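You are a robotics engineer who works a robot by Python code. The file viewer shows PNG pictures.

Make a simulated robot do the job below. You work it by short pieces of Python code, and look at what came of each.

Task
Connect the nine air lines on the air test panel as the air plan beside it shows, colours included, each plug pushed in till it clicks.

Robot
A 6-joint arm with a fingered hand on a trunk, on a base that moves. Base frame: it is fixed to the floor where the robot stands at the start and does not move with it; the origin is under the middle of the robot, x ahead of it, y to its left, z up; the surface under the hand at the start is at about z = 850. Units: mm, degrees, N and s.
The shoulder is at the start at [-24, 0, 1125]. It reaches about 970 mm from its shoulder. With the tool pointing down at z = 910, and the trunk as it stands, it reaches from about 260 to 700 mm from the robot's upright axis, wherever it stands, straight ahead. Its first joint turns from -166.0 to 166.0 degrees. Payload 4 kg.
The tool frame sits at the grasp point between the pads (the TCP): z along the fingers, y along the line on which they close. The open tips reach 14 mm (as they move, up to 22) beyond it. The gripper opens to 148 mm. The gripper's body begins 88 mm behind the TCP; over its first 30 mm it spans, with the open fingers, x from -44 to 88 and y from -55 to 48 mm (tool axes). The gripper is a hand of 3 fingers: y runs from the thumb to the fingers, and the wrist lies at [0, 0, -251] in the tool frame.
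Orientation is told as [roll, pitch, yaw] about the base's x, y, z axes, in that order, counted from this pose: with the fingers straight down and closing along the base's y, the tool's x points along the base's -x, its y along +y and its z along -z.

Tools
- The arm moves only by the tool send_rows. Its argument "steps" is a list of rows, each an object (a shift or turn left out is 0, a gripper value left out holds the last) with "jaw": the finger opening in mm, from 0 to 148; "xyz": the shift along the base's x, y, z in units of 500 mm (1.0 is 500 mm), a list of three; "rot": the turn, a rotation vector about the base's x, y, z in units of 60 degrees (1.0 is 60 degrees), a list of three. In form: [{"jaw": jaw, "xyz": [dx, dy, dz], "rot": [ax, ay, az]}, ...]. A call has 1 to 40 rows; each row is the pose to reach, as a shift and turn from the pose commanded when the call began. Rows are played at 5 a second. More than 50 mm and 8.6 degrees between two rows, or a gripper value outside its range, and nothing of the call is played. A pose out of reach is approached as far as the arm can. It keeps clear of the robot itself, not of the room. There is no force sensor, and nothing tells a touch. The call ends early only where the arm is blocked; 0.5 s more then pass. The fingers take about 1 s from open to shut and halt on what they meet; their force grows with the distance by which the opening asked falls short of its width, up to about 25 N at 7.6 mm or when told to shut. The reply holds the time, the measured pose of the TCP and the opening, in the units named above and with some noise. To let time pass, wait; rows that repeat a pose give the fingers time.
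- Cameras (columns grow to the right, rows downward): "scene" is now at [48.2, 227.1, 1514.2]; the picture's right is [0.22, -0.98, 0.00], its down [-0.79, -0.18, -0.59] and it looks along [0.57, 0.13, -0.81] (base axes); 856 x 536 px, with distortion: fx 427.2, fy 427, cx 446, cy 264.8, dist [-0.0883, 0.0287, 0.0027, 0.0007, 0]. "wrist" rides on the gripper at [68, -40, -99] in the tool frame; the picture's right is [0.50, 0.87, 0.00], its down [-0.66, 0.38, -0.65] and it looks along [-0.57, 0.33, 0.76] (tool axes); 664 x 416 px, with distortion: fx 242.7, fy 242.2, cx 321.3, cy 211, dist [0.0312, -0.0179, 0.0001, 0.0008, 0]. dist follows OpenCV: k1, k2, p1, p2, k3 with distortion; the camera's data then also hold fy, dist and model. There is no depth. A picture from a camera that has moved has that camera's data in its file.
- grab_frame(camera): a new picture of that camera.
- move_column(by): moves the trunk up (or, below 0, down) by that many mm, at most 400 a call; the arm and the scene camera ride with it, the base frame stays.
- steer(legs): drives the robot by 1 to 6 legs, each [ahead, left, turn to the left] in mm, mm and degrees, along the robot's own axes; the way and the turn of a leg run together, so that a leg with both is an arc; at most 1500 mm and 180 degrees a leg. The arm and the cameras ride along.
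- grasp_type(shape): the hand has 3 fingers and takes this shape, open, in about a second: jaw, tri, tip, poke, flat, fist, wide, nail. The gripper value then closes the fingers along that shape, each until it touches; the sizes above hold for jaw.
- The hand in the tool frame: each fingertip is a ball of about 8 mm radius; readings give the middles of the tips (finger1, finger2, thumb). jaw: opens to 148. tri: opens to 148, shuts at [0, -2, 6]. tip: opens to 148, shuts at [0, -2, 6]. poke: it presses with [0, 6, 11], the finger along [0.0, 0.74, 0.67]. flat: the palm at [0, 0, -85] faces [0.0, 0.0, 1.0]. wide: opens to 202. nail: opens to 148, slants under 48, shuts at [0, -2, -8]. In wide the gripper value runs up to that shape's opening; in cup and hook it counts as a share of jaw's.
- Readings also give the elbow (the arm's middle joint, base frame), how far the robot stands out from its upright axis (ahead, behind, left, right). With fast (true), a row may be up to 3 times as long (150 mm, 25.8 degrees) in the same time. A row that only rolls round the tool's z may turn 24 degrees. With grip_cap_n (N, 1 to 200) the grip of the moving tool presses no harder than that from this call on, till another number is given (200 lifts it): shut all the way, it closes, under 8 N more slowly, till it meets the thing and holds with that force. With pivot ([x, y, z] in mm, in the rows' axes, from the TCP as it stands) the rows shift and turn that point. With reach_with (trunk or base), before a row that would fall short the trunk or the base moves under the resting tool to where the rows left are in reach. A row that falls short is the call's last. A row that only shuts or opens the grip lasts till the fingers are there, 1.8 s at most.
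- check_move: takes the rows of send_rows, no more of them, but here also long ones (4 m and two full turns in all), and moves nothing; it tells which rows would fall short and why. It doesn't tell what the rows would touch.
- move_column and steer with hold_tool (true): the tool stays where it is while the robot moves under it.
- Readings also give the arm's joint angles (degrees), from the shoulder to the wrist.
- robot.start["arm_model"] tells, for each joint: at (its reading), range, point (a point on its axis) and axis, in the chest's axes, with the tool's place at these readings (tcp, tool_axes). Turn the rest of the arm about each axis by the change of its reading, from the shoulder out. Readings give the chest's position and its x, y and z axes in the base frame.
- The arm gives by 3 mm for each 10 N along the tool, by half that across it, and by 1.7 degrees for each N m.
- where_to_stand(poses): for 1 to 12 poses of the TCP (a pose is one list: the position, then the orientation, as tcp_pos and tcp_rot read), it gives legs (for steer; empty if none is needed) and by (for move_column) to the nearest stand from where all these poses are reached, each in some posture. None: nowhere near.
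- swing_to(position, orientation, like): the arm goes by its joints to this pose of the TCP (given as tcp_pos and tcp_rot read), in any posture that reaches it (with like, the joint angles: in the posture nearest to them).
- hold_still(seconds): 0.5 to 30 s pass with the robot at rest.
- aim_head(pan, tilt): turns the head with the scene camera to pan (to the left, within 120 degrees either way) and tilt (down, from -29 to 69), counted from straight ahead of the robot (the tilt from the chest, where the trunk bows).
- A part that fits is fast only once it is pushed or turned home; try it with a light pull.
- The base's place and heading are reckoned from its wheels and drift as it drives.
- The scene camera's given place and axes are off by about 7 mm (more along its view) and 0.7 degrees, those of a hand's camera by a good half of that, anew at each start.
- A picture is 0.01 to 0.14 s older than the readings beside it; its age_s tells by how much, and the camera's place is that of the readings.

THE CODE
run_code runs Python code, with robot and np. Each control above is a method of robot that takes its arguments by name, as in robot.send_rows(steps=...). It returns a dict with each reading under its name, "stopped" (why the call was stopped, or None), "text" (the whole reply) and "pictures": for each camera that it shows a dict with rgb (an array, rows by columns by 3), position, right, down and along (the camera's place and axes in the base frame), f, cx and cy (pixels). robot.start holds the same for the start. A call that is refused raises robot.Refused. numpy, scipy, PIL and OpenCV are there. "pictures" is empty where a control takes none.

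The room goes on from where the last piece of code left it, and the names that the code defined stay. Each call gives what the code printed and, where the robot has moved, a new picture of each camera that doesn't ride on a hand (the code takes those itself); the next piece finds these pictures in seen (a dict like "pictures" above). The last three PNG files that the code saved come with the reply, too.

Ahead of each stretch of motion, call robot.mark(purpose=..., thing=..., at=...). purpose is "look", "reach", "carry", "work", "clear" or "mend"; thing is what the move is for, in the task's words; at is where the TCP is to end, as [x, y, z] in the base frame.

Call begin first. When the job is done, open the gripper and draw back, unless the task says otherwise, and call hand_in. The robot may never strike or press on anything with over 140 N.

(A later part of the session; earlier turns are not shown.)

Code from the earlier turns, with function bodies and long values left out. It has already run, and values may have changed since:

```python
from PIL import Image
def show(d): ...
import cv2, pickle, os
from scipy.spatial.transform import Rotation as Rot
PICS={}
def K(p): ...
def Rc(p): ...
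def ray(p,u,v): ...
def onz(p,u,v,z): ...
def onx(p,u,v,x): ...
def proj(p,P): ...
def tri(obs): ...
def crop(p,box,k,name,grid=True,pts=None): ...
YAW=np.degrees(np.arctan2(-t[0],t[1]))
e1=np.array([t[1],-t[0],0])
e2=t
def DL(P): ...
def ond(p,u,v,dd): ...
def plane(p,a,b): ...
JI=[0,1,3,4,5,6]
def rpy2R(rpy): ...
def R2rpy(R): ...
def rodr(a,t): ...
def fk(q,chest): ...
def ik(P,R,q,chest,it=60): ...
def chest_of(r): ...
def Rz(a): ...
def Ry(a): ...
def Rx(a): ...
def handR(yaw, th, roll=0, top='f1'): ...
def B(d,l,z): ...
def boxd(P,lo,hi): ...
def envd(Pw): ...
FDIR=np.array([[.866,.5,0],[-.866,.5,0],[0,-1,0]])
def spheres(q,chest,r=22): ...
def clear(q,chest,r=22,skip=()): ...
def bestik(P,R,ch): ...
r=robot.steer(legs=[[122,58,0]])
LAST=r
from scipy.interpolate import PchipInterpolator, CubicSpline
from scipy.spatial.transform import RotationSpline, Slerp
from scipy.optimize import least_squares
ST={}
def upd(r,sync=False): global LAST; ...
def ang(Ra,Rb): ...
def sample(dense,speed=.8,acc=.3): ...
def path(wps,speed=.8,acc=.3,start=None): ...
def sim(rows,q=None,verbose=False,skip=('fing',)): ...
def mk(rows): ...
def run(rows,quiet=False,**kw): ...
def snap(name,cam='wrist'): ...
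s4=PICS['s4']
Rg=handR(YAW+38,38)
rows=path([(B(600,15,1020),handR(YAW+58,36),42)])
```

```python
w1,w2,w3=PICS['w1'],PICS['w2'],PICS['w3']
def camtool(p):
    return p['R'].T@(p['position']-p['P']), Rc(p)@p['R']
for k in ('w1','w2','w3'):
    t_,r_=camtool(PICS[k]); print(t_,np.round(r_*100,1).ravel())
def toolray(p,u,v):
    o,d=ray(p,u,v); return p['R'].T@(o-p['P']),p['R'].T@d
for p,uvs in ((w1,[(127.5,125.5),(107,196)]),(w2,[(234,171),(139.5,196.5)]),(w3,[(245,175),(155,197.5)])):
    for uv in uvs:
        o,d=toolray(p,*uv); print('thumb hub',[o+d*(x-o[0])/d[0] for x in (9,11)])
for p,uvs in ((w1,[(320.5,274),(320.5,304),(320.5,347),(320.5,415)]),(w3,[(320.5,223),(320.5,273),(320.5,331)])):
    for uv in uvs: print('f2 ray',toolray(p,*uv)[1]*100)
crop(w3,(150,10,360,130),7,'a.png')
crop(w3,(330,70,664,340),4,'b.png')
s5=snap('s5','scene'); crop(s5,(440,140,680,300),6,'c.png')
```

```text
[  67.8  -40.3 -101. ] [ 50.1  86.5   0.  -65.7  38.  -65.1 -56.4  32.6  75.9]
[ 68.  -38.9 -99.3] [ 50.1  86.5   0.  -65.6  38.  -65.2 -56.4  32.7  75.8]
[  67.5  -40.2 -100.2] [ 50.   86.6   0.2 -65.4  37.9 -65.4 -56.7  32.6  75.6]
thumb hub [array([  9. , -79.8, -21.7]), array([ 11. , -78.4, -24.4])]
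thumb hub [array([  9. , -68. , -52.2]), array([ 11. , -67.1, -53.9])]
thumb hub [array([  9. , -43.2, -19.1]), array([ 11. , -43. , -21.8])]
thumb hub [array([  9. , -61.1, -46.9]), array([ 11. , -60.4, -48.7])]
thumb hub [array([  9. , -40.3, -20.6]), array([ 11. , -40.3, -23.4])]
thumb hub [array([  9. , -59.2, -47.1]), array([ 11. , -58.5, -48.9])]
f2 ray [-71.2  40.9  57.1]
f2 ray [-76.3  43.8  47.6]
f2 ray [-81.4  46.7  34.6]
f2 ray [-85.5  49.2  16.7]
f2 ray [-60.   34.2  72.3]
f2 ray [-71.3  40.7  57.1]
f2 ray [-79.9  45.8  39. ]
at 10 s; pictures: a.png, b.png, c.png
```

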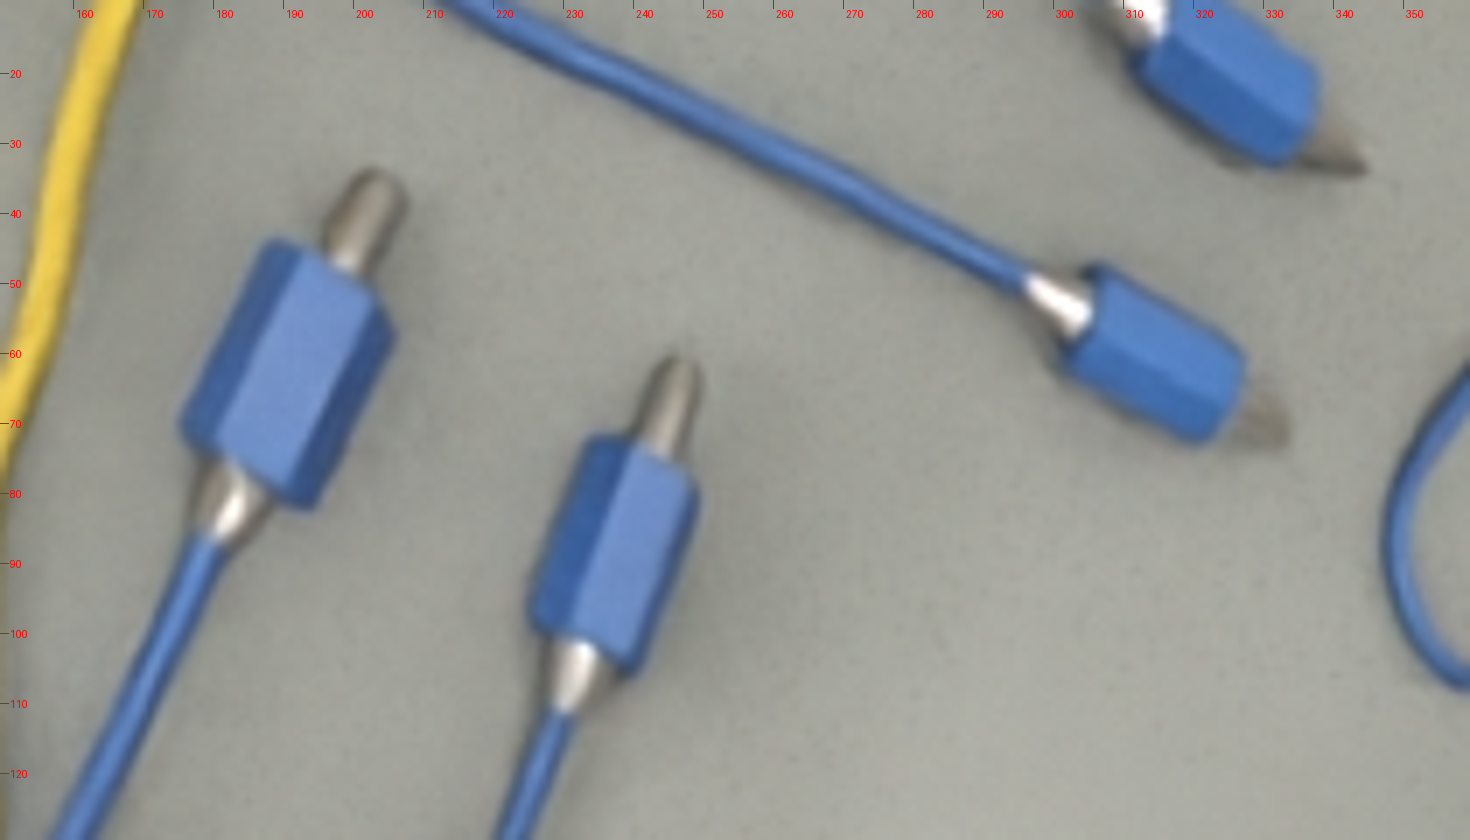

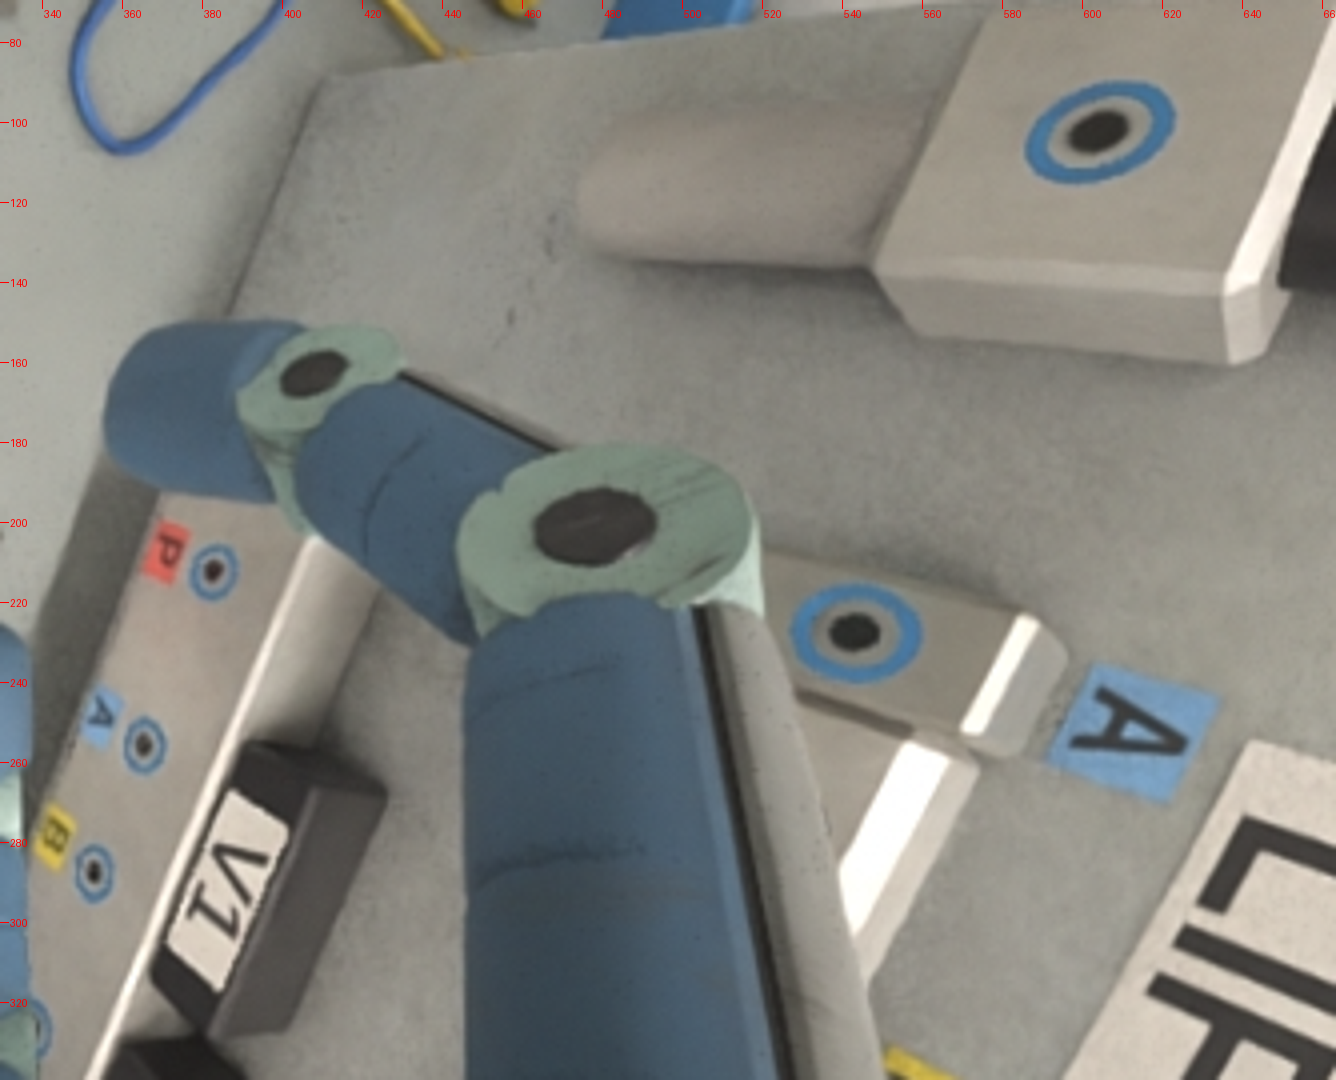

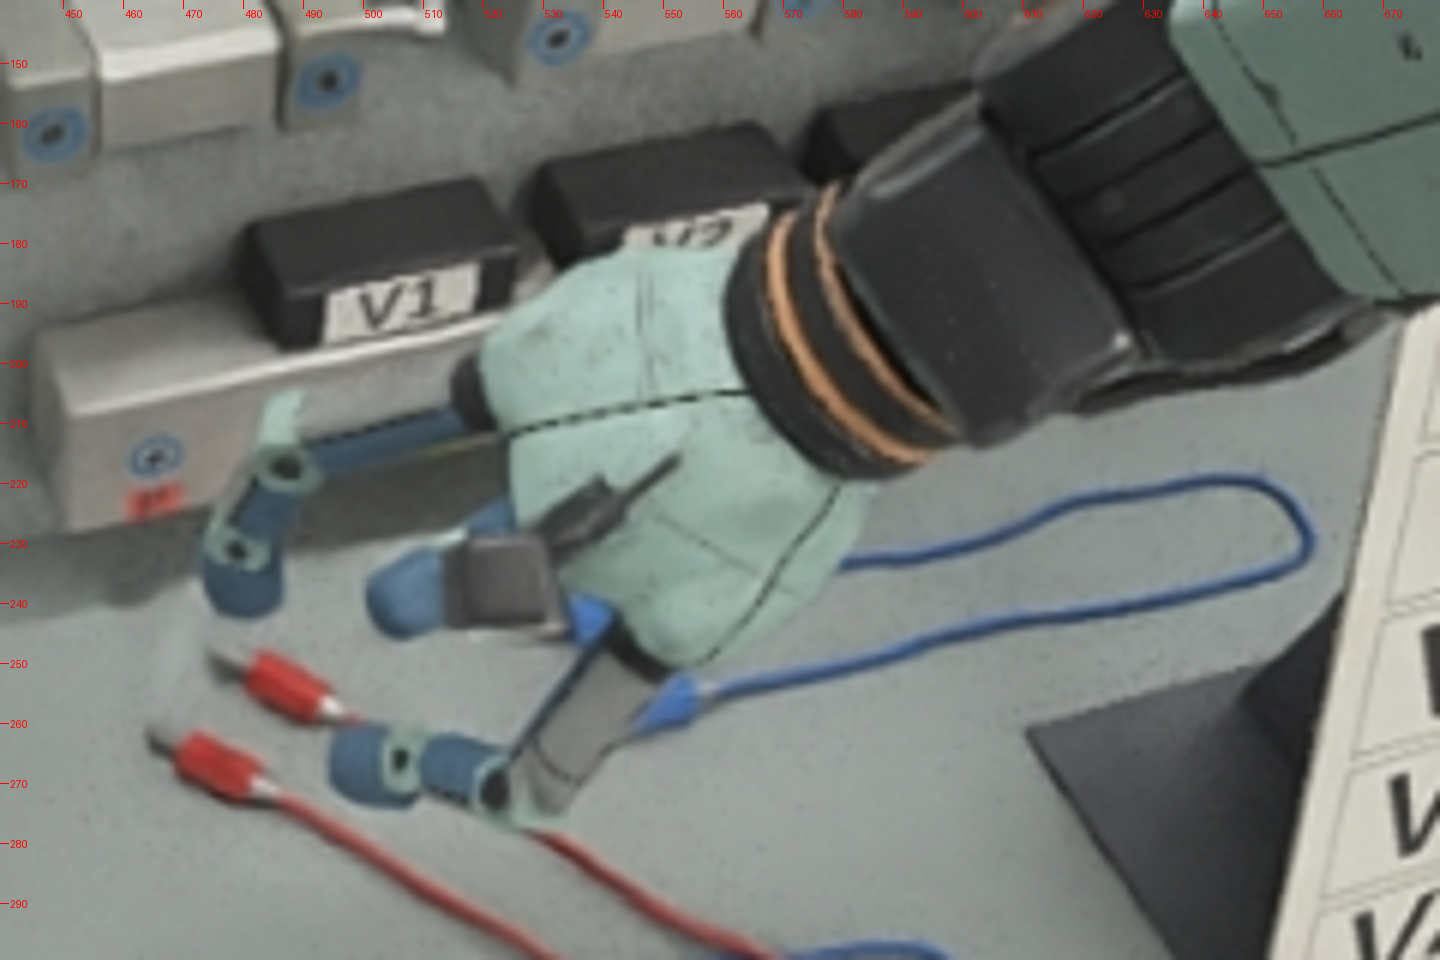

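```python
def rect(p,O,ex,ey,w,h,res):
    xs=(np.arange(int(w/res)+1)*res-w/2); ys=(np.arange(int(h/res)+1)*res-h/2)
    X,Y=np.meshgrid(xs,ys); P=O+X[...,None]*ex+Y[...,None]*ey
    c=(P.reshape(-1,3)-p['position'])@Rc(p).T; bad=c[:,2]<5; c[bad,2]=5
    n=c[:,:2]/c[:,2:]; r2=(n**2).sum(1); k1,k2,p1,p2,_=p['dist']; f=1+k1*r2+k2*r2*r2
    u=p['f']*(n[:,0]*f+2*p1*n[:,0]*n[:,1]+p2*(r2+2*n[:,0]**2))+p['cx']; v=p['fy']*(n[:,1]*f+p1*(r2+2*n[:,1]**2)+2*p2*n[:,0]*n[:,1])+p['cy']
    u[bad|(r2>3.5)]=-50
    return cv2.remap(p['rgb'],u.reshape(X.shape).astype('f4'),v.reshape(X.shape).astype('f4'),cv2.INTER_CUBIC)
EZ=np.array([0,0,1.])
man={'w1':{'AIR':(261.3,244),'LA':(203,235.5),'TB':(34,210),'P':(210.5,181.5),'1A':(180,175.7),'3A':(62.5,155),'3B':(36,148.7)},
'w2':{'AIR':(432,249),'LA':(378.7,300.7),'TA':(287.7,390.5),'1A':(287.3,280.3),'1B':(268,299.5),'2A':(243.5,323.7),'2B':(223.7,343)},
'w3':{'AIR':(604.2,102.2),'LA':(543,227.4),'P':(382.6,212),'1A':(365.3,255.7),'1B':(352.7,287.5)}}
for n in ('AIR','LA','P','1A','1B'):
    X,e=tri([(PICS[k],*man[k][n]) for k in man if n in man[k]]); print(n,DL(X),np.round(e,1))
for n,obs in [('B3a',[(w1,260,58),(w2,237.5,115.5),(w3,190.5,62.5)]),('B2',[(w1,287.5,127),(w2,314.5,144.5),(w3,314,60.5)]),('R1',[(w1,220.5,133),(w2,273.5,212.5),(w3,307,183)]),('R2',[(w1,203.7,139.5),(w2,270,233),(w3,312,210.5)])]:
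    X,e=tri(obs); print(n,DL(X),np.round(e,1))
ims=[]
for k,n in (('w3','AIR'),('w3','LA'),('w3','P'),('w2','AIR'),('w2','1A')):
    ims.append(rect(PICS[k],ond(PICS[k],*man[k][n],752),-e2,-EZ,30,30,.1))
Image.fromarray(np.hstack(ims)).save('a.png')
O=onz(w3,190.5,62.5,857); im=rect(w3,O+[0,0,0],e2,e1,80,60,.07); Image.fromarray(im).save('b.png')
```

```text
AIR [ 756.9  133.7 1067.5] [1.2 0.5 0.8]
LA [ 756.9   43.4 1067.6] [1.6 1.1 0.7]
P [758.4   7.  924.8] [1.6 1.6]
1A [760.7 -52.3 921.3] [1.4 1.2 0.2]
1B [759.4 -97.1 922.1] [0.3 0.3]
B3a [533.7  78.4 866.1] [0.7 0.8 0.4]
B2 [640.6 138.3 860.9] [0.7 1.6 0.9]
R1 [678.3  10.9 866. ] [2.3 1.5 1. ]
R2 [699.5 -20.8 867.7] [2.6 2.  2.8]
at 10 s; pictures: a.png, b.png
```

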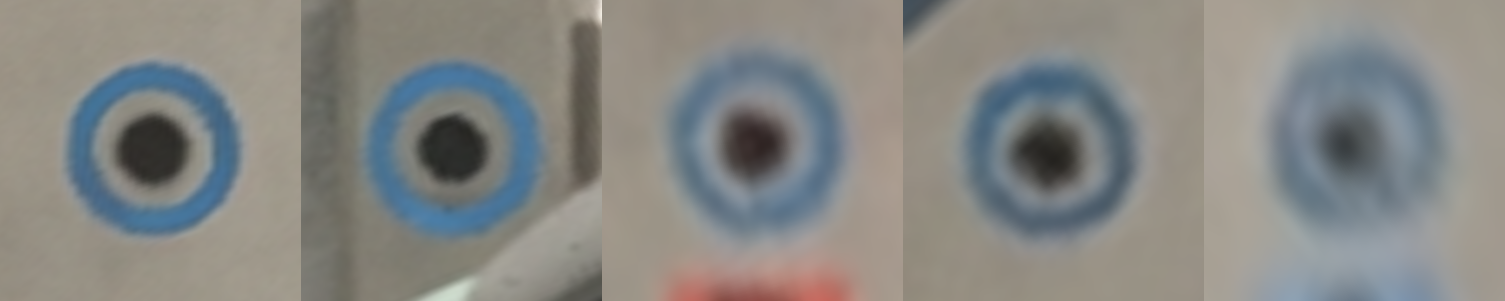

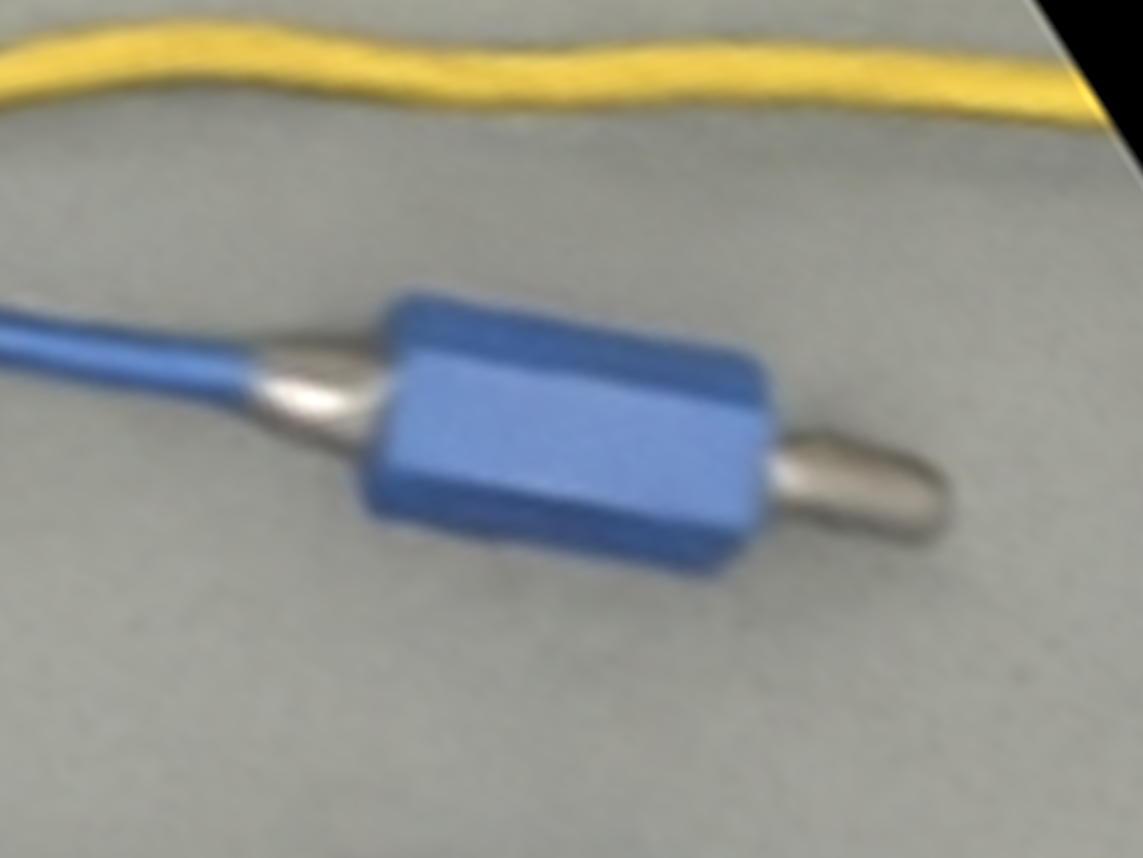

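```python
def azim(v): return np.degrees(np.arctan2(v[1],v[0]))
def adir(y): return np.array([np.cos(np.radians(y)),np.sin(np.radians(y)),0])
a_=onz(w3,292.5,190,862);b_=onz(w3,323,176,862); yR=azim(b_-a_); print(yR-YAW)
C=B(677,14,858)
def pinch_tool(r=18.5): return -r/2*FDIR[0]+np.array([0,0,5.])
Rg=handR(yR,48); G=C-adir(yR)*8+[0,0,1]; Pg=G-Rg@pinch_tool()
print(DL(Pg))
rows=path([(Pg-Rg[:,2]*45+[0,0,35],handR(yR+4,45),34)]); sim(rows); run(rows); snap('w4'); print(ST['tips'])
crop(PICS['w4'],(0,0,664,416),2,'a.png')
```

```text
38.55449604469813
[672.7  10.6 869.2]
rows 5 end q [  4.4  28.4 118.1  87.7  40.  -81.9] max dq 11 max err 0.0 clear (76, 'sign', 'hand-251', 4)
t 11.6 tcp [646.1  -9.1 936.9] err [-0.5  1.2  2.6] rot err 0.11 open 33.8 q [  4.3  28.1 118.3  87.7  39.9 -81.7]
[[ 22.7  12.1   5.6]
 [-22.3  11.8   5.5]
 [ -0.7 -25.4   6.6]]
at 12 s; pictures: scene, a.png
```

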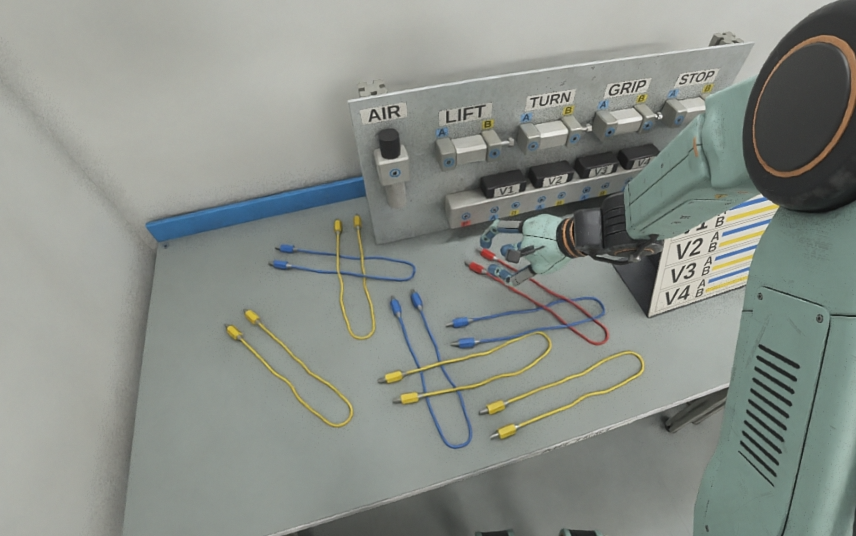

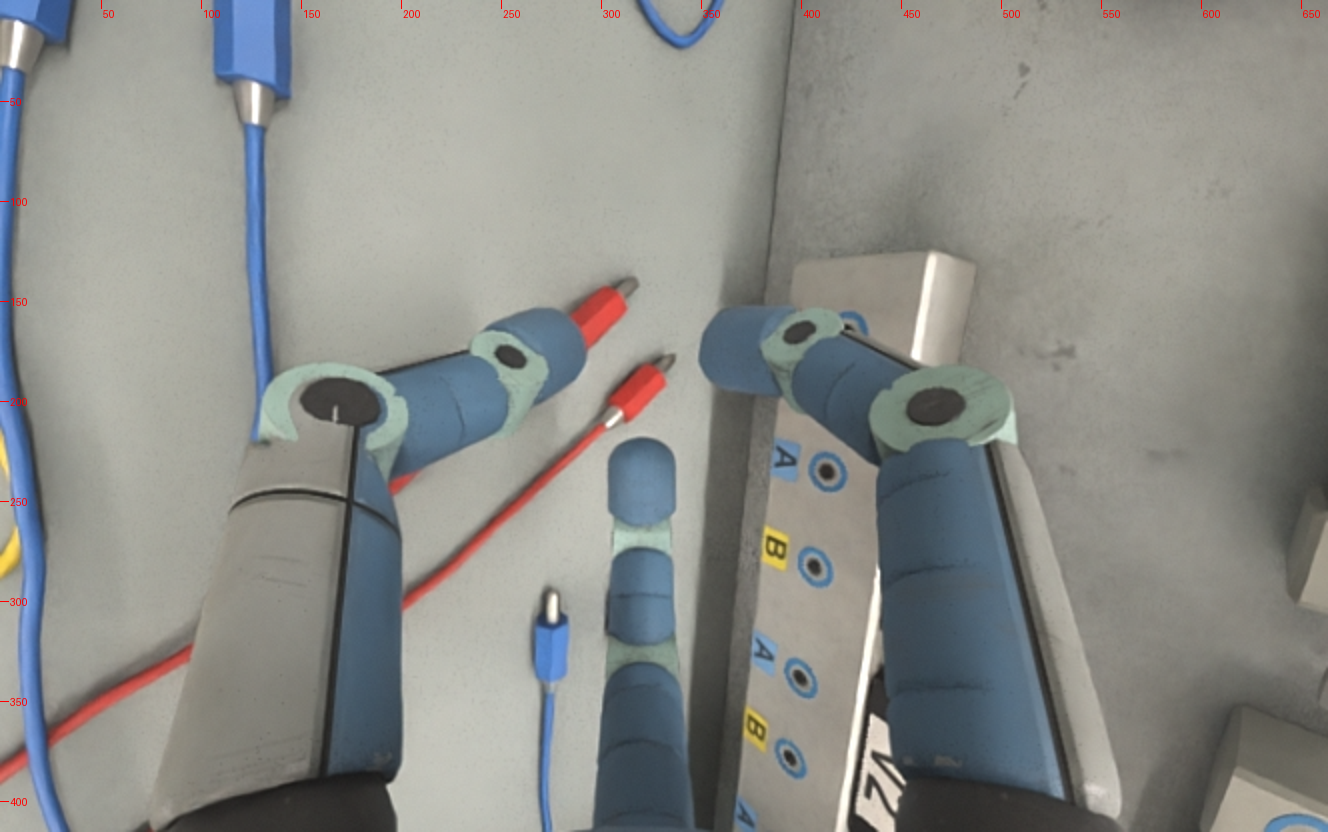

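```python
w4=PICS['w4']
CAL=np.zeros(6)
def cal(p,c=None):
    c=CAL if c is None else c
    q=dict(p); raw=p.get('raw') or (np.array(p['position'],float),Rc(p)); q['raw']=raw
    U,_,Vt=np.linalg.svd(raw[1]); R_=U@Vt
    q['position']=raw[0]+R_.T@c[:3]; R2=Rot.from_rotvec(np.radians(c[3:])).as_matrix().T@R_
    q['right'],q['down'],q['along']=R2; return q
def fproj(p,P):
    c=(np.atleast_2d(P)-p['position'])@Rc(p).T; n=c[:,:2]/c[:,2:]; r2=(n**2).sum(1); k1,k2,p1,p2,_=p['dist']; f=1+k1*r2+k2*r2*r2
    return np.c_[p['f']*(n[:,0]*f+2*p1*n[:,0]*n[:,1]+p2*(r2+2*n[:,0]**2))+p['cx'],p['fy']*(n[:,1]*f+p1*(r2+2*n[:,1]**2)+2*p2*n[:,0]*n[:,1])+p['cy']]
def sig(x): return .5*(1+np.tanh(x))
def port_fit(p,P,search=5,mask=None,ret=False):
    res=.25; W=22+2*search
    im=rect(p,P,-e2,-EZ,W,W,res).astype('f4'); n=im.shape[0]; g=np.arange(n)*res-W/2; X,Y=np.meshgrid(g,g)
    bl=max(.5,1.1*np.linalg.norm(P-p['position'])/p['f'])
    def basis(x,y,b,X,Y,ro=8.9,ri=6.3,rh=3.6):
        r=np.hypot(X-x,Y-y); return sig((ro-r)/b)*sig((r-ri)/b),sig((rh-r)/b),r
    m=int(21/res)+1; gt=np.arange(m)*res-10.5; XT,YT=np.meshgrid(gt,gt); ring,hole,_=basis(0,0,bl,XT,YT)
    T=np.array([150,145,135])+ring[...,None]*np.array([-75,-20,35])+hole[...,None]*np.array([-110,-105,-100])
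    sc=cv2.matchTemplate(im,T.astype('f4'),cv2.TM_CCOEFF_NORMED); j,i=np.unravel_index(sc.argmax(),sc.shape)
    x0,y0=g[i]+10.5,g[j]+10.5; sel=np.hypot(X-x0,Y-y0)<10.3
    if mask is not None:
        q=dict(p);q['rgb']=mask.astype('f4'); sel&=rect(q,P,-e2,-EZ,W,W,res)<.2
    Xs,Ys,I=X[sel],Y[sel],im[sel]
    def f(v):
        ring,hole,_=basis(v[0],v[1],v[2],Xs,Ys,v[3],v[3]*.71,v[3]*.405); A=np.c_[np.ones(len(Xs)),ring,hole]
        return (A@np.linalg.lstsq(A,I,rcond=None)[0]-I).ravel()
    s_=least_squares(f,[x0,y0,bl,8.9],loss='soft_l1',f_scale=8)
    Q=P-e2*s_.x[0]-EZ*s_.x[1]
    if ret: return Q,float(sc.max()),s_.x,float(np.std(s_.fun))
    return fproj(p,Q)[0],float(sc.max())
PD=758.
PORT={'AIR':(133.7,1067.5),'LA':(43.4,1067.5),'LB':(-34,1067.5),'TA':(-103,1067.5),'TB':(-181,1067.5),'GA':(-250,1067.5),'GB':(-328,1067.5),'SA':(-397,1067.5),'SB':(-475,1067.5),'P':(7,922),'1A':(-52,922),'1B':(-96,922),'2A':(-151,922),'2B':(-195,922),'3A':(-250,922),'3B':(-294,922),'4A':(-349,922),'4B':(-393,922)}
def portP(n): return B(PD,*PORT[n])
OBS={}
for k in ('w1','w2','w3','w4'):
    p=PICS[k]
    for n in PORT:
        uv=fproj(p,portP(n))[0]
        if not(8<uv[0]<656 and 8<uv[1]<408) or (portP(n)-p['position'])@p['along']<20: continue
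        Q,sc,x,sd=port_fit(p,portP(n),8,ret=True)
        if sc>.6: OBS[k,n]=fproj(p,Q)[0]; print(k,n,DL(Q),round(sc,2),np.round(x[2:],2),round(sd,1),OBS[k,n])
crop(w4,(240,120,370,250),8,'a.png')
```

```text
w1 AIR [ 758.   132.7 1068.2] 0.82 [1.6 8.5] 7.8 [261.2 244.2]
w1 LA [ 758.    42.  1067.9] 0.92 [1.1 8.1] 4.6 [203.2 235.5]
w1 TB [ 758.  -191.2 1067.2] 0.74 [1.2 8.2] 6.2 [ 34.3 209.7]
w1 P [758.    6.9 926.3] 0.86 [3.7 7.4] 8.2 [210.9 181.2]
w1 1A [758.  -52.1 927.2] 0.87 [2.7 8.5] 8.3 [179.1 175.7]
w1 3A [ 758.  -255.6  925.8] 0.84 [3.2 8.5] 4.9 [ 61.8 153.8]
w1 3B [ 758.  -301.   924.2] 0.89 [2.7 8.3] 5.8 [ 35.5 148.5]
w2 AIR [ 758.   134.9 1066.4] 0.84 [1.3 8.5] 6.4 [432.1 248.6]
w2 LA [ 758.    44.3 1066.4] 0.93 [1.2 8.4] 5.3 [378.8 300.7]
w2 TA [ 758.  -108.  1066.2] 0.95 [1.2 8.6] 5.7 [287.6 390.6]
w2 1A [758.  -50.8 923.8] 0.83 [2.1 8.8] 7.9 [287.5 280.6]
w2 1B [758.  -95.5 923.5] 0.85 [2.4 8.4] 9.7 [268.2 299.2]
w2 2A [ 758.  -152.9  923.7] 0.81 [2.  8.7] 8.7 [243.3 323.6]
w2 2B [ 758.  -197.8  923.2] 0.83 [1.8 8.4] 8.3 [223.5 342.5]
w3 AIR [ 758.   134.5 1066.7] 0.92 [0.8 8.8] 6.7 [604.1 102.6]
w3 LA [ 758.    43.6 1066.9] 0.95 [0.6 8.7] 5.5 [543.1 227.7]
w3 P [758.    7.7 924.2] 0.91 [1.1 8.8] 6.3 [382.9 212.4]
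w3 1A [758.  -51.5 923.9] 0.86 [1.4 8.7] 6.0 [365.5 256. ]
w3 1B [758.  -96.6 923.8] 0.86 [1.1 8.8] 7.5 [353.  287.7]
w4 1A [758.  -49.6 925. ] 0.91 [1.2 8.8] 5.9 [413.1 235.6]
w4 1B [758.  -94.6 924.8] 0.92 [1.  8.9] 6.7 [406.8 283. ]
w4 2A [ 758.  -152.3  924.6] 0.91 [1.3 8.9] 7.4 [399.7 338.6]
w4 2B [ 758.  -197.8  924.4] 0.89 [1.1 8.8] 7.2 [394.5 378.6]
at 12 s; pictures: a.png
```

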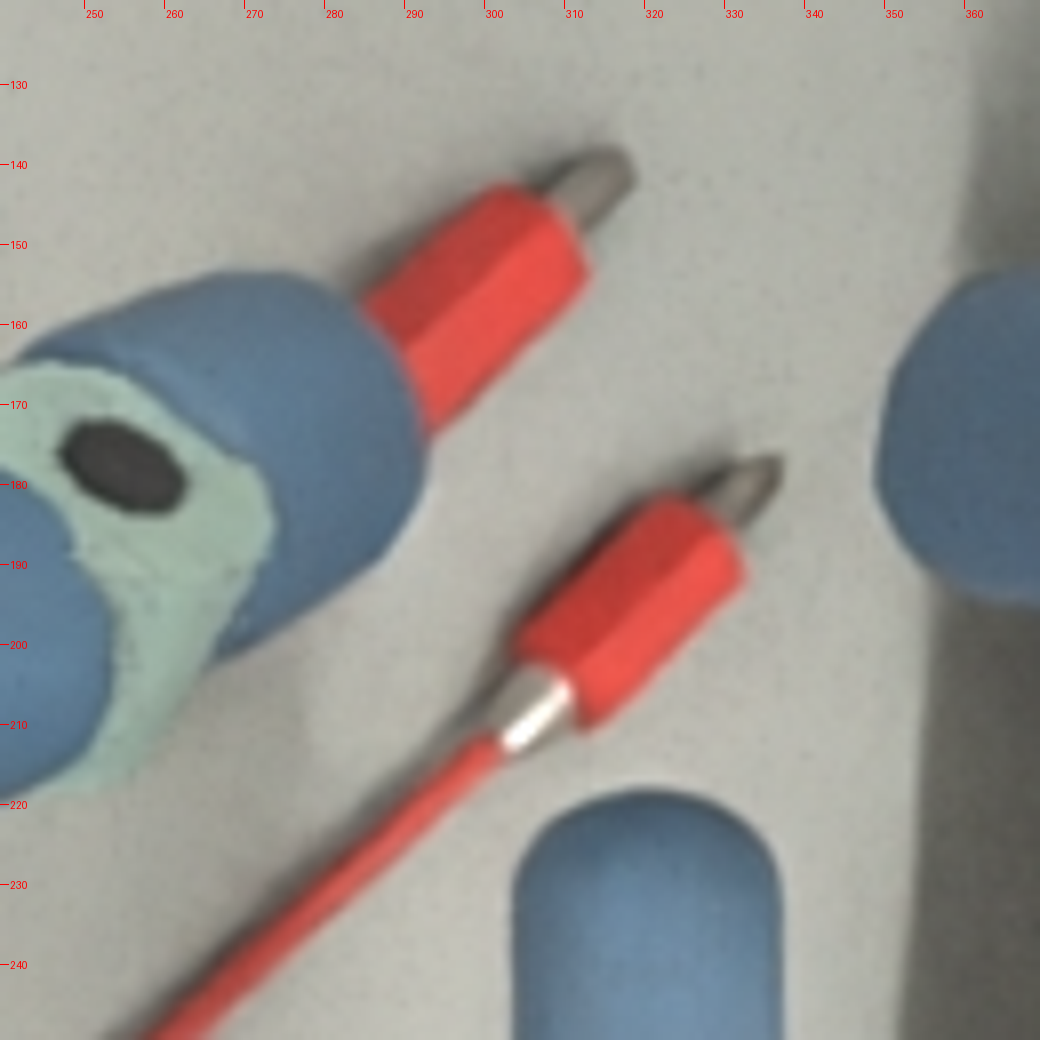

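```python
from scipy.ndimage import map_coordinates, gaussian_filter
from scipy.spatial import ConvexHull
from PIL import ImageDraw
DIM=dict(rc=7.8,L=25.,stem=13.)
def cscore(p,col):
    I=p['rgb'].astype('f4'); R_,G_,B_=I[...,0],I[...,1],I[...,2]
    return {'r':(R_-G_-5)/130,'y':((R_+G_)/2-B_-10)/110,'b':(B_-G_+3)/62}[col]
def fingermask(p):
    I=p['rgb'].astype('f4'); R_,G_,B_=I[...,0],I[...,1],I[...,2]
    return ((B_-R_>22)&(G_-R_>10)&(B_-G_<38))|((G_-R_>12)&(G_>B_))
def plugR(yaw,pitch=0,roll=0): return Rz(yaw)@Ry(-pitch)@Rx(roll)
def hexv(C,R,rc=None,L=None):
    rc=rc or DIM['rc'];L=L or DIM['L']; a=np.radians(np.arange(6)*60)
    return C+np.array([[s_*L/2,rc*np.cos(t),rc*np.sin(t)] for s_ in (1,-1) for t in a])@R.T
def edgepts(p,col,C,R,rng=3.,fm=None):
    sc=gaussian_filter(cscore(p,col),.5); uv=fproj(p,hexv(C,R)); h=ConvexHull(uv).vertices; cen=uv.mean(0); out=[]
    fm=fingermask(p).astype('f4') if fm is None else fm
    ax=fproj(p,[C-R[:,0]*DIM['L']/2,C-R[:,0]*(DIM['L']/2+12),C+R[:,0]*(DIM['L']/2+12),C+R[:,0]*DIM['L']/2]); pxmm=p['f']/np.linalg.norm(C-p['position'])
    def segd(x,a,b): t=np.clip((x-a)@(b-a)/((b-a)@(b-a)),0,1); return np.linalg.norm(x-a-t*(b-a))
    rearvis=(p['position']-C)@R[:,0]<-DIM['L']/2+3; frontvis=(p['position']-C)@R[:,0]>DIM['L']/2-3
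    for i,j in zip(h,np.roll(h,-1)):
        a,b=uv[i],uv[j]; Ln=np.linalg.norm(b-a)
        if Ln<2.5: continue
        n=np.array([b[1]-a[1],a[0]-b[0]])/Ln; n*=np.sign(n@((a+b)/2-cen))
        for t in np.arange(1.2,Ln-1.1,1.):
            x=a+(b-a)*t/Ln
            if not(4<x[0]<p['rgb'].shape[1]-5 and 4<x[1]<p['rgb'].shape[0]-5): continue
            if rearvis and segd(x,ax[0],ax[1])<4.8*pxmm: continue
            if frontvis and segd(x,ax[2],ax[3])<4.3*pxmm: continue
            s_=np.arange(-rng-2,rng+2.01,.25); xy=x+s_[:,None]*n
            v=map_coordinates(sc,[xy[:,1],xy[:,0]],order=1); g=v[:-8]-v[8:]; k=g.argmax()
            if g[k]<.3 or k in(0,len(g)-1): continue
            w_=np.clip(g-.6*g[k],0,None)*(np.abs(np.arange(len(g))-k)<7); s0_=(w_*s_[4:-4]).sum()/w_.sum()
            o=x+n*(s0_+2.5); i_=x+n*(s0_-2)
            if map_coordinates(sc,[[i_[1]],[i_[0]]],order=1)[0]<.62: continue
            if map_coordinates(fm,[[o[1]],[o[0]]],order=1)[0]>.3: continue
            out.append((i,j,*(x+n*s0_),np.sign(n@np.array([b[1]-a[1],a[0]-b[0]]))))
    return np.array(out).reshape(-1,5)
def edgeres(p,E,C,R,rc=None,L=None):
    if len(E)==0: return np.zeros(0)
    uv=fproj(p,hexv(C,R,rc,L)); a=uv[E[:,0].astype(int)];b=uv[E[:,1].astype(int)]; d=b-a
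    n=np.c_[d[:,1],-d[:,0]]/np.linalg.norm(d,axis=1)[:,None]*E[:,4:5]
    return ((E[:,2:4]-a)*n).sum(1)
def fit_table(p,col,C,yaw,z=None,rngs=(6,4,2.5,2)):
    z=C[2] if z is None else z; x=np.array([C[0],C[1],yaw],float)
    for rng in rngs:
        E=edgepts(p,col,np.r_[x[:2],z],plugR(x[2]),rng)
        if len(E)<6: return None
        x0=x.copy(); s_=least_squares(lambda v:np.r_[edgeres(p,E,np.r_[v[:2],z],plugR(v[2])),(v-x0)*[.1,.1,.05]],x,loss='soft_l1',f_scale=.4); x=s_.x
    return np.r_[x[:2],z],x[2],E,float(np.sqrt(np.mean(s_.fun[:-3]**2)))
def overlay(p,items,name=None,half=45,k=8,cen=None):
    cen=fproj(p,items[0][0])[0] if cen is None else cen; x0,y0=int(cen[0]-half),int(cen[1]-half)
    im=Image.fromarray(p['rgb']).crop((x0,y0,x0+2*half,y0+2*half)).resize((2*half*k,2*half*k),Image.BICUBIC); d=ImageDraw.Draw(im)
    T=lambda uv:[tuple((q-[x0,y0]+.5)*k) for q in uv]
    a=np.linspace(0,2*np.pi,25)
    for it in items:
        if it[1] is None:
            for rr in (3.6,8.9): d.line(T(fproj(p,it[0]+rr*(np.outer(np.cos(a),e2)+np.outer(np.sin(a),EZ)))),fill=(255,0,255))
            continue
        C,R=it[:2]; uv=fproj(p,hexv(C,R)); h=ConvexHull(uv).vertices; d.line(T(uv[np.r_[h,h[0]]]),fill=(0,255,0))
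        S=np.vstack([C+R[:,0]*s_+rr*(np.outer(np.cos(a),R[:,1])+np.outer(np.sin(a),R[:,2])) for s_,rr in((DIM['L']/2,3.4),(DIM['L']/2+DIM['stem']-2,3.4),(DIM['L']/2+DIM['stem'],2.3))])
        uv=fproj(p,S); h=ConvexHull(uv).vertices; d.line(T(uv[np.r_[h,h[0]]]),fill=(0,255,255))
        if len(it)>2:
            for q in T(it[2][:,2:4]): d.ellipse([q[0]-1,q[1]-1,q[0]+1,q[1]+1],fill=(255,255,255))
    if name: im.save(name)
    return im
def montage(ims,name,cols=3):
    w_,h_=ims[0].size; rows_=-(-len(ims)//cols); M=Image.new('RGB',(w_*min(cols,len(ims)),h_*rows_))
    for i,im in enumerate(ims): M.paste(im,((i%cols)*w_,(i//cols)*h_))
    M.save(name)
PL={'R1':('r',38.5,{'w2':(273.5,212.5),'w3':(307,183),'w4':(297,160),'w1':(220.5,133)}),'R2':('r',38.5,{'w2':(270,233),'w3':(312,210.5),'w4':(318,196),'w1':(203.7,139.5)}),
'B3a':('b',90,{'w1':(260,58),'w2':(237.5,115.5),'w3':(190.5,62.5)}),'B3b':('b',90,{'w1':(257,84),'w3':(237,88)}),'B2':('b',2,{'w1':(287.5,127),'w2':(314.5,144.5),'w3':(314,60.5)}),'B4':('b',90,{'w2':(202.5,267),'w3':(257.5,286.5),'w4':(275.5,324)}),'Y4':('y',95,{'w2':(151,32)}),'Y3':('y',91,{'w1':(341,64),'w2':(298,32)})}
PE={};ims=[]
for n,(col,y,d_) in PL.items():
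    for k,uv in d_.items():
        f_=fit_table(PICS[k],col,onz(PICS[k],*uv,861),YAW+y)
        if f_ is None: print(n,k,'none'); continue
        PE[n,k]=f_; print(n,k,DL(f_[0]),round(f_[1]-YAW,1),len(f_[2]),round(f_[3],2))
        ims.append(overlay(PICS[k],[(f_[0],plugR(f_[1]),f_[2])],half=28,k=5))
montage(ims,'a.png',6)
```

```text
R1 w2 [679.3   9.9 861. ] 40.2 30 0.18
R1 w3 [677.8   9.3 861. ] 39.3 41 0.21
R1 w4 [678.   10.8 861. ] 39.7 59 0.22
R1 w1 [681.8   8.2 861. ] 39.5 29 0.1
R2 w2 [702.9 -22.5 861. ] 38.4 29 0.25
R2 w3 [701.4 -23.  861. ] 37.9 39 0.28
R2 w4 [701.4 -21.2 861. ] 38.4 64 0.41
R2 w1 [705.5 -24.2 861. ] 39.3 28 0.1
B3a w1 [536.3  77.7 861. ] 79.5 34 0.1
B3a w2 [534.6  79.4 861. ] 79.4 40 0.2
B3a w3 [534.4  78.5 861. ] 79.9 83 0.18
B3b w1 [577.4  75.5 861. ] 85.0 34 0.12
B3b w3 [574.8  76.4 861. ] 85.7 69 0.19
B2 w1 [643.4 137.5 861. ] 3.2 24 0.28
B2 w2 [640.6 138.2 861. ] 2.6 31 0.39
B2 w3 [640.1 137.3 861. ] 3.3 59 0.53
B4 w2 [ 660.9 -136.   861. ] 90.5 34 0.49
B4 w3 [ 659.7 -136.1  861. ] 89.9 45 0.48
B4 w4 [ 660.  -133.3  861. ] 89.9 60 0.37
Y4 w2 [416.6  71.7 861. ] 94.1 64 0.22
Y3 w1 [512.6 211.5 861. ] 91.9 34 0.11
Y3 w2 [511.4 212.4 861. ] 91.3 47 0.4
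at 12 s; pictures: a.png
```

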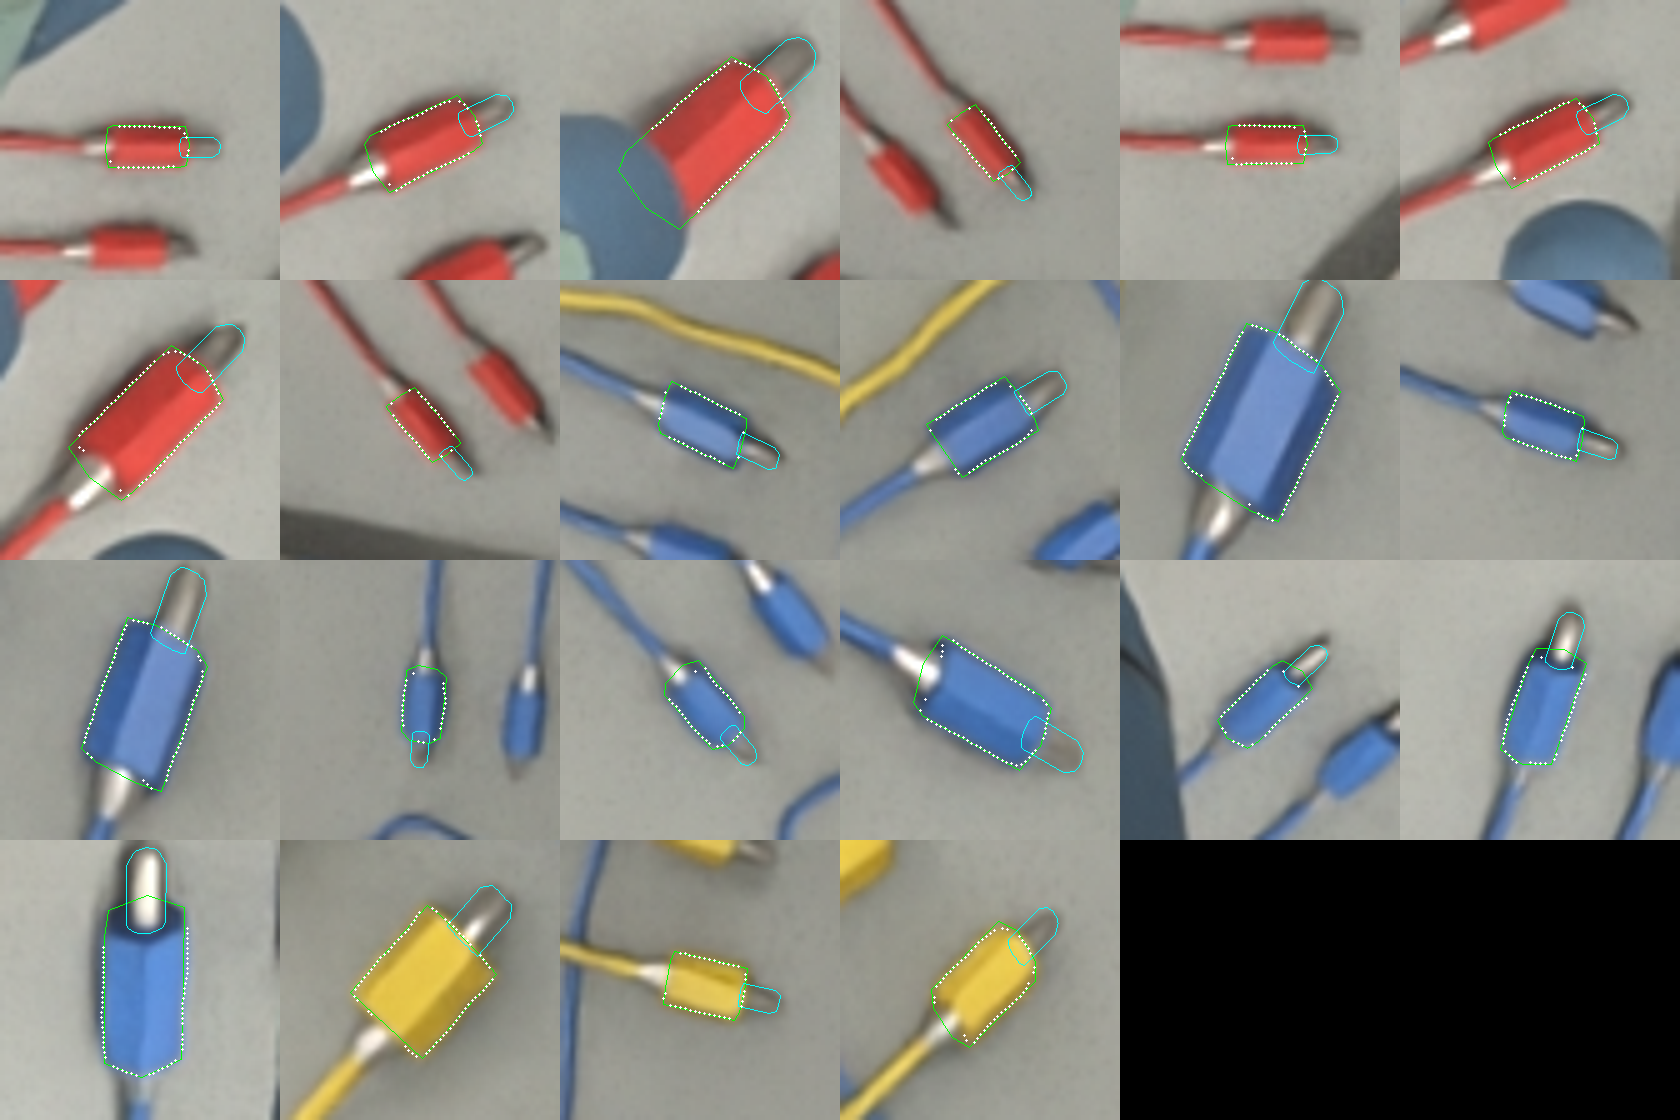

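```python
PANEL=dict(yaw=0.,dU=758.,dL=758.,zU=1067.,zL=924.,air=134.,la=44.,ab=79.,cyl=152.,p=7.5,a1=-51.,vab=45.,v=102.,dA=0.)
def portDL(n,M=None):
    M=M or PANEL
    if n=='AIR': d,l,z=M['dU']+M['dA'],M['air'],M['zU']
    elif n=='P': d,l,z=M['dL'],M['p'],M['zL']
    elif n[0] in 'LTGS': d,l,z=M['dU'],M['la']-'LTGS'.index(n[0])*M['cyl']-(n[1]=='B')*M['ab'],M['zU']
    else: d,l,z=M['dL'],M['a1']-(int(n[0])-1)*M['v']-(n[1]=='B')*M['vab'],M['zL']
    return np.array([d-np.radians(M['yaw'])*l,l,z])
def portP(n,M=None): return B(*portDL(n,M))
ZP=861.
def bundle(sp=.5,sr=.1,verbose=True,fixdim=False):
    global CAL,ZP
    keys=list(PANEL); pn=sorted({n for n,k in PE}); ks=sorted({k for k,n in OBS}|{k for n,k in PE})
    p0=[np.mean([np.r_[f[0][:2],f[1]] for (m,k),f in PE.items() if m==n],0) for n in pn]
    x0=np.r_[CAL,ZP,DIM['rc'],DIM['L'],[PANEL[k] for k in keys],np.ravel(p0),np.zeros(6*len(ks))]
    o1=9+len(keys); o2=o1+3*len(pn)
    def f(x,parts=False):
        M=dict(zip(keys,x[9:o1])); cams={k:cal(PICS[k],x[:6]+x[o2+6*i:o2+6*i+6]) for i,k in enumerate(ks)}
        r1=np.concatenate([(fproj(cams[k],portP(n,M))[0]-uv)/.25 for (k,n),uv in OBS.items()])
        r2=[]
        for (n,k),f_ in PE.items():
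            v=x[o1+3*pn.index(n):][:3]; r2.append(edgeres(cams[k],f_[2],np.r_[v[:2],x[6]],plugR(v[2]),x[7],x[8])/1.2)
        r2=np.concatenate(r2) if r2 else np.zeros(0)
        r3=(x[o2:].reshape(-1,6)/[sp,sp,sp,sr,sr,sr]).ravel()
        r4=np.r_[x[:6]/[3,3,4,.4,.4,.4],(x[6:o1]-x0[6:o1])/20]
        if parts: return r1*.25,r2*1.2,x[o2:].reshape(-1,6)
        return np.r_[r1,r2,r3,r4]
    s_=least_squares(f,x0,loss='soft_l1',f_scale=1.5); x=s_.x; sd=np.sqrt(np.diag(np.linalg.pinv(s_.jac.T@s_.jac)))
    CAL=x[:6].copy(); ZP=x[6]; PANEL.update(zip(keys,map(float,x[9:o1])))
    if not fixdim: DIM['rc'],DIM['L']=float(x[7]),float(x[8])
    r1,r2,dl=f(x,True)
    with np.printoptions(precision=2):
        print('CAL',CAL,'sd',sd[:6]); print('zp,rc,L',x[6:9],sd[6:9]); print({k:(round(PANEL[k],2),round(float(s),2)) for k,s in zip(keys,sd[9:o1])}); print('rms',r1.std(),r2.std() if len(r2) else 0)
        if verbose:
            for k,d in zip(ks,dl): print(k,d)
            for i,n in enumerate(pn): print(n,DL(np.r_[x[o1+3*i:][:2],ZP]),round(x[o1+3*i+2]-YAW,1))
    return {n:x[o1+3*i:][:3] for i,n in enumerate(pn)}
PP=bundle()
```

```text
CAL [ 0.45  0.74 -0.39  0.12  0.17  0.13] sd [1.05 0.98 3.01 0.14 0.16 0.26]
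zp,rc,L [859.79   7.84  24.59] [2.95 0.06 0.26]
{'yaw': (-0.54, 0.38), 'dU': (755.31, 2.03), 'dL': (755.2, 1.95), 'zU': (1068.76, 2.77), 'zL': (928.45, 2.88), 'air': (134.22, 1.26), 'la': (44.17, 1.34), 'ab': (80.14, 0.79), 'cyl': (149.85, 0.76), 'p': (9.36, 1.3), 'a1': (-48.89, 1.37), 'vab': (43.82, 0.26), 'v': (99.98, 0.47), 'dA': (-0.22, 0.53)}
rms 0.09892950406378984 0.28881595763772866
w1 [ 0.17  0.03  0.01 -0.01 -0.01  0.08]
w2 [-0.47  0.26 -0.05 -0.   -0.03  0.03]
w3 [ 0.15 -0.48  0.11  0.07  0.04 -0.06]
w4 [ 0.1   0.15 -0.07 -0.04  0.01 -0.03]
B2 [642.52 139.66 859.79] 3.5
B3a [535.37  80.06 859.79] 79.9
B3b [576.21  78.02 859.79] 85.7
B4 [ 661.78 -136.02  859.79] 89.8
R1 [680.46  10.59 859.79] 39.5
R2 [704.31 -21.82 859.79] 38.3
Y3 [511.94 214.46 859.79] 91.2
Y4 [416.66  72.64 859.79] 94.1
at 12 s; pictures: none, as the robot has not moved
```

```python
print(camtool(w4)[0])
yR=PP['R1'][2]; C=np.r_[PP['R1'][:2],ZP]; TH=48
Rg=handR(yR,TH); G=C-adir(yR)*7.5+[0,0,1.2]; Pg=G-Rg@pinch_tool()
rows=path([(Pg+[0,0,16],Rg,31)],speed=.6); sim(rows); r=run(rows); print(ST['tips'])
import time
p=snap('w5'); print(camtool(p)[0]); 
p=cal(p); f_=fit_table(p,'r',C,yR); print(DL(f_[0]),f_[1]-YAW,len(f_[2]),f_[3])
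overlay(p,[(f_[0],plugR(f_[1]),f_[2])],'a.png',half=70,k=7)
crop(p,(0,0,664,416),2,'b.png')
```

```text
[ 67.6 -39.  -98.3]
rows 3 end q [  1.3  36.9 115.2 102.6  40.2 -92.8] max dq 7 max err 0.0 clear (63, 'table', 'hand-112', 2)
t 12.6 tcp [677.1   8.3 888.4] err [0.5 0.9 1.2] rot err 0.34 open 30.0 q [  1.2  36.8 115.2 102.2  40.2 -92.4]
[[ 20.5  10.    5.8]
 [-20.6  11.    6.2]
 [ -0.5 -22.8   5.6]]
[  68.1  -40.6 -100.1]
[679.7  10.3 859.8] 39.51795296230487 41 0.11776761100844174
at 13 s; pictures: scene, a.png, b.png
```

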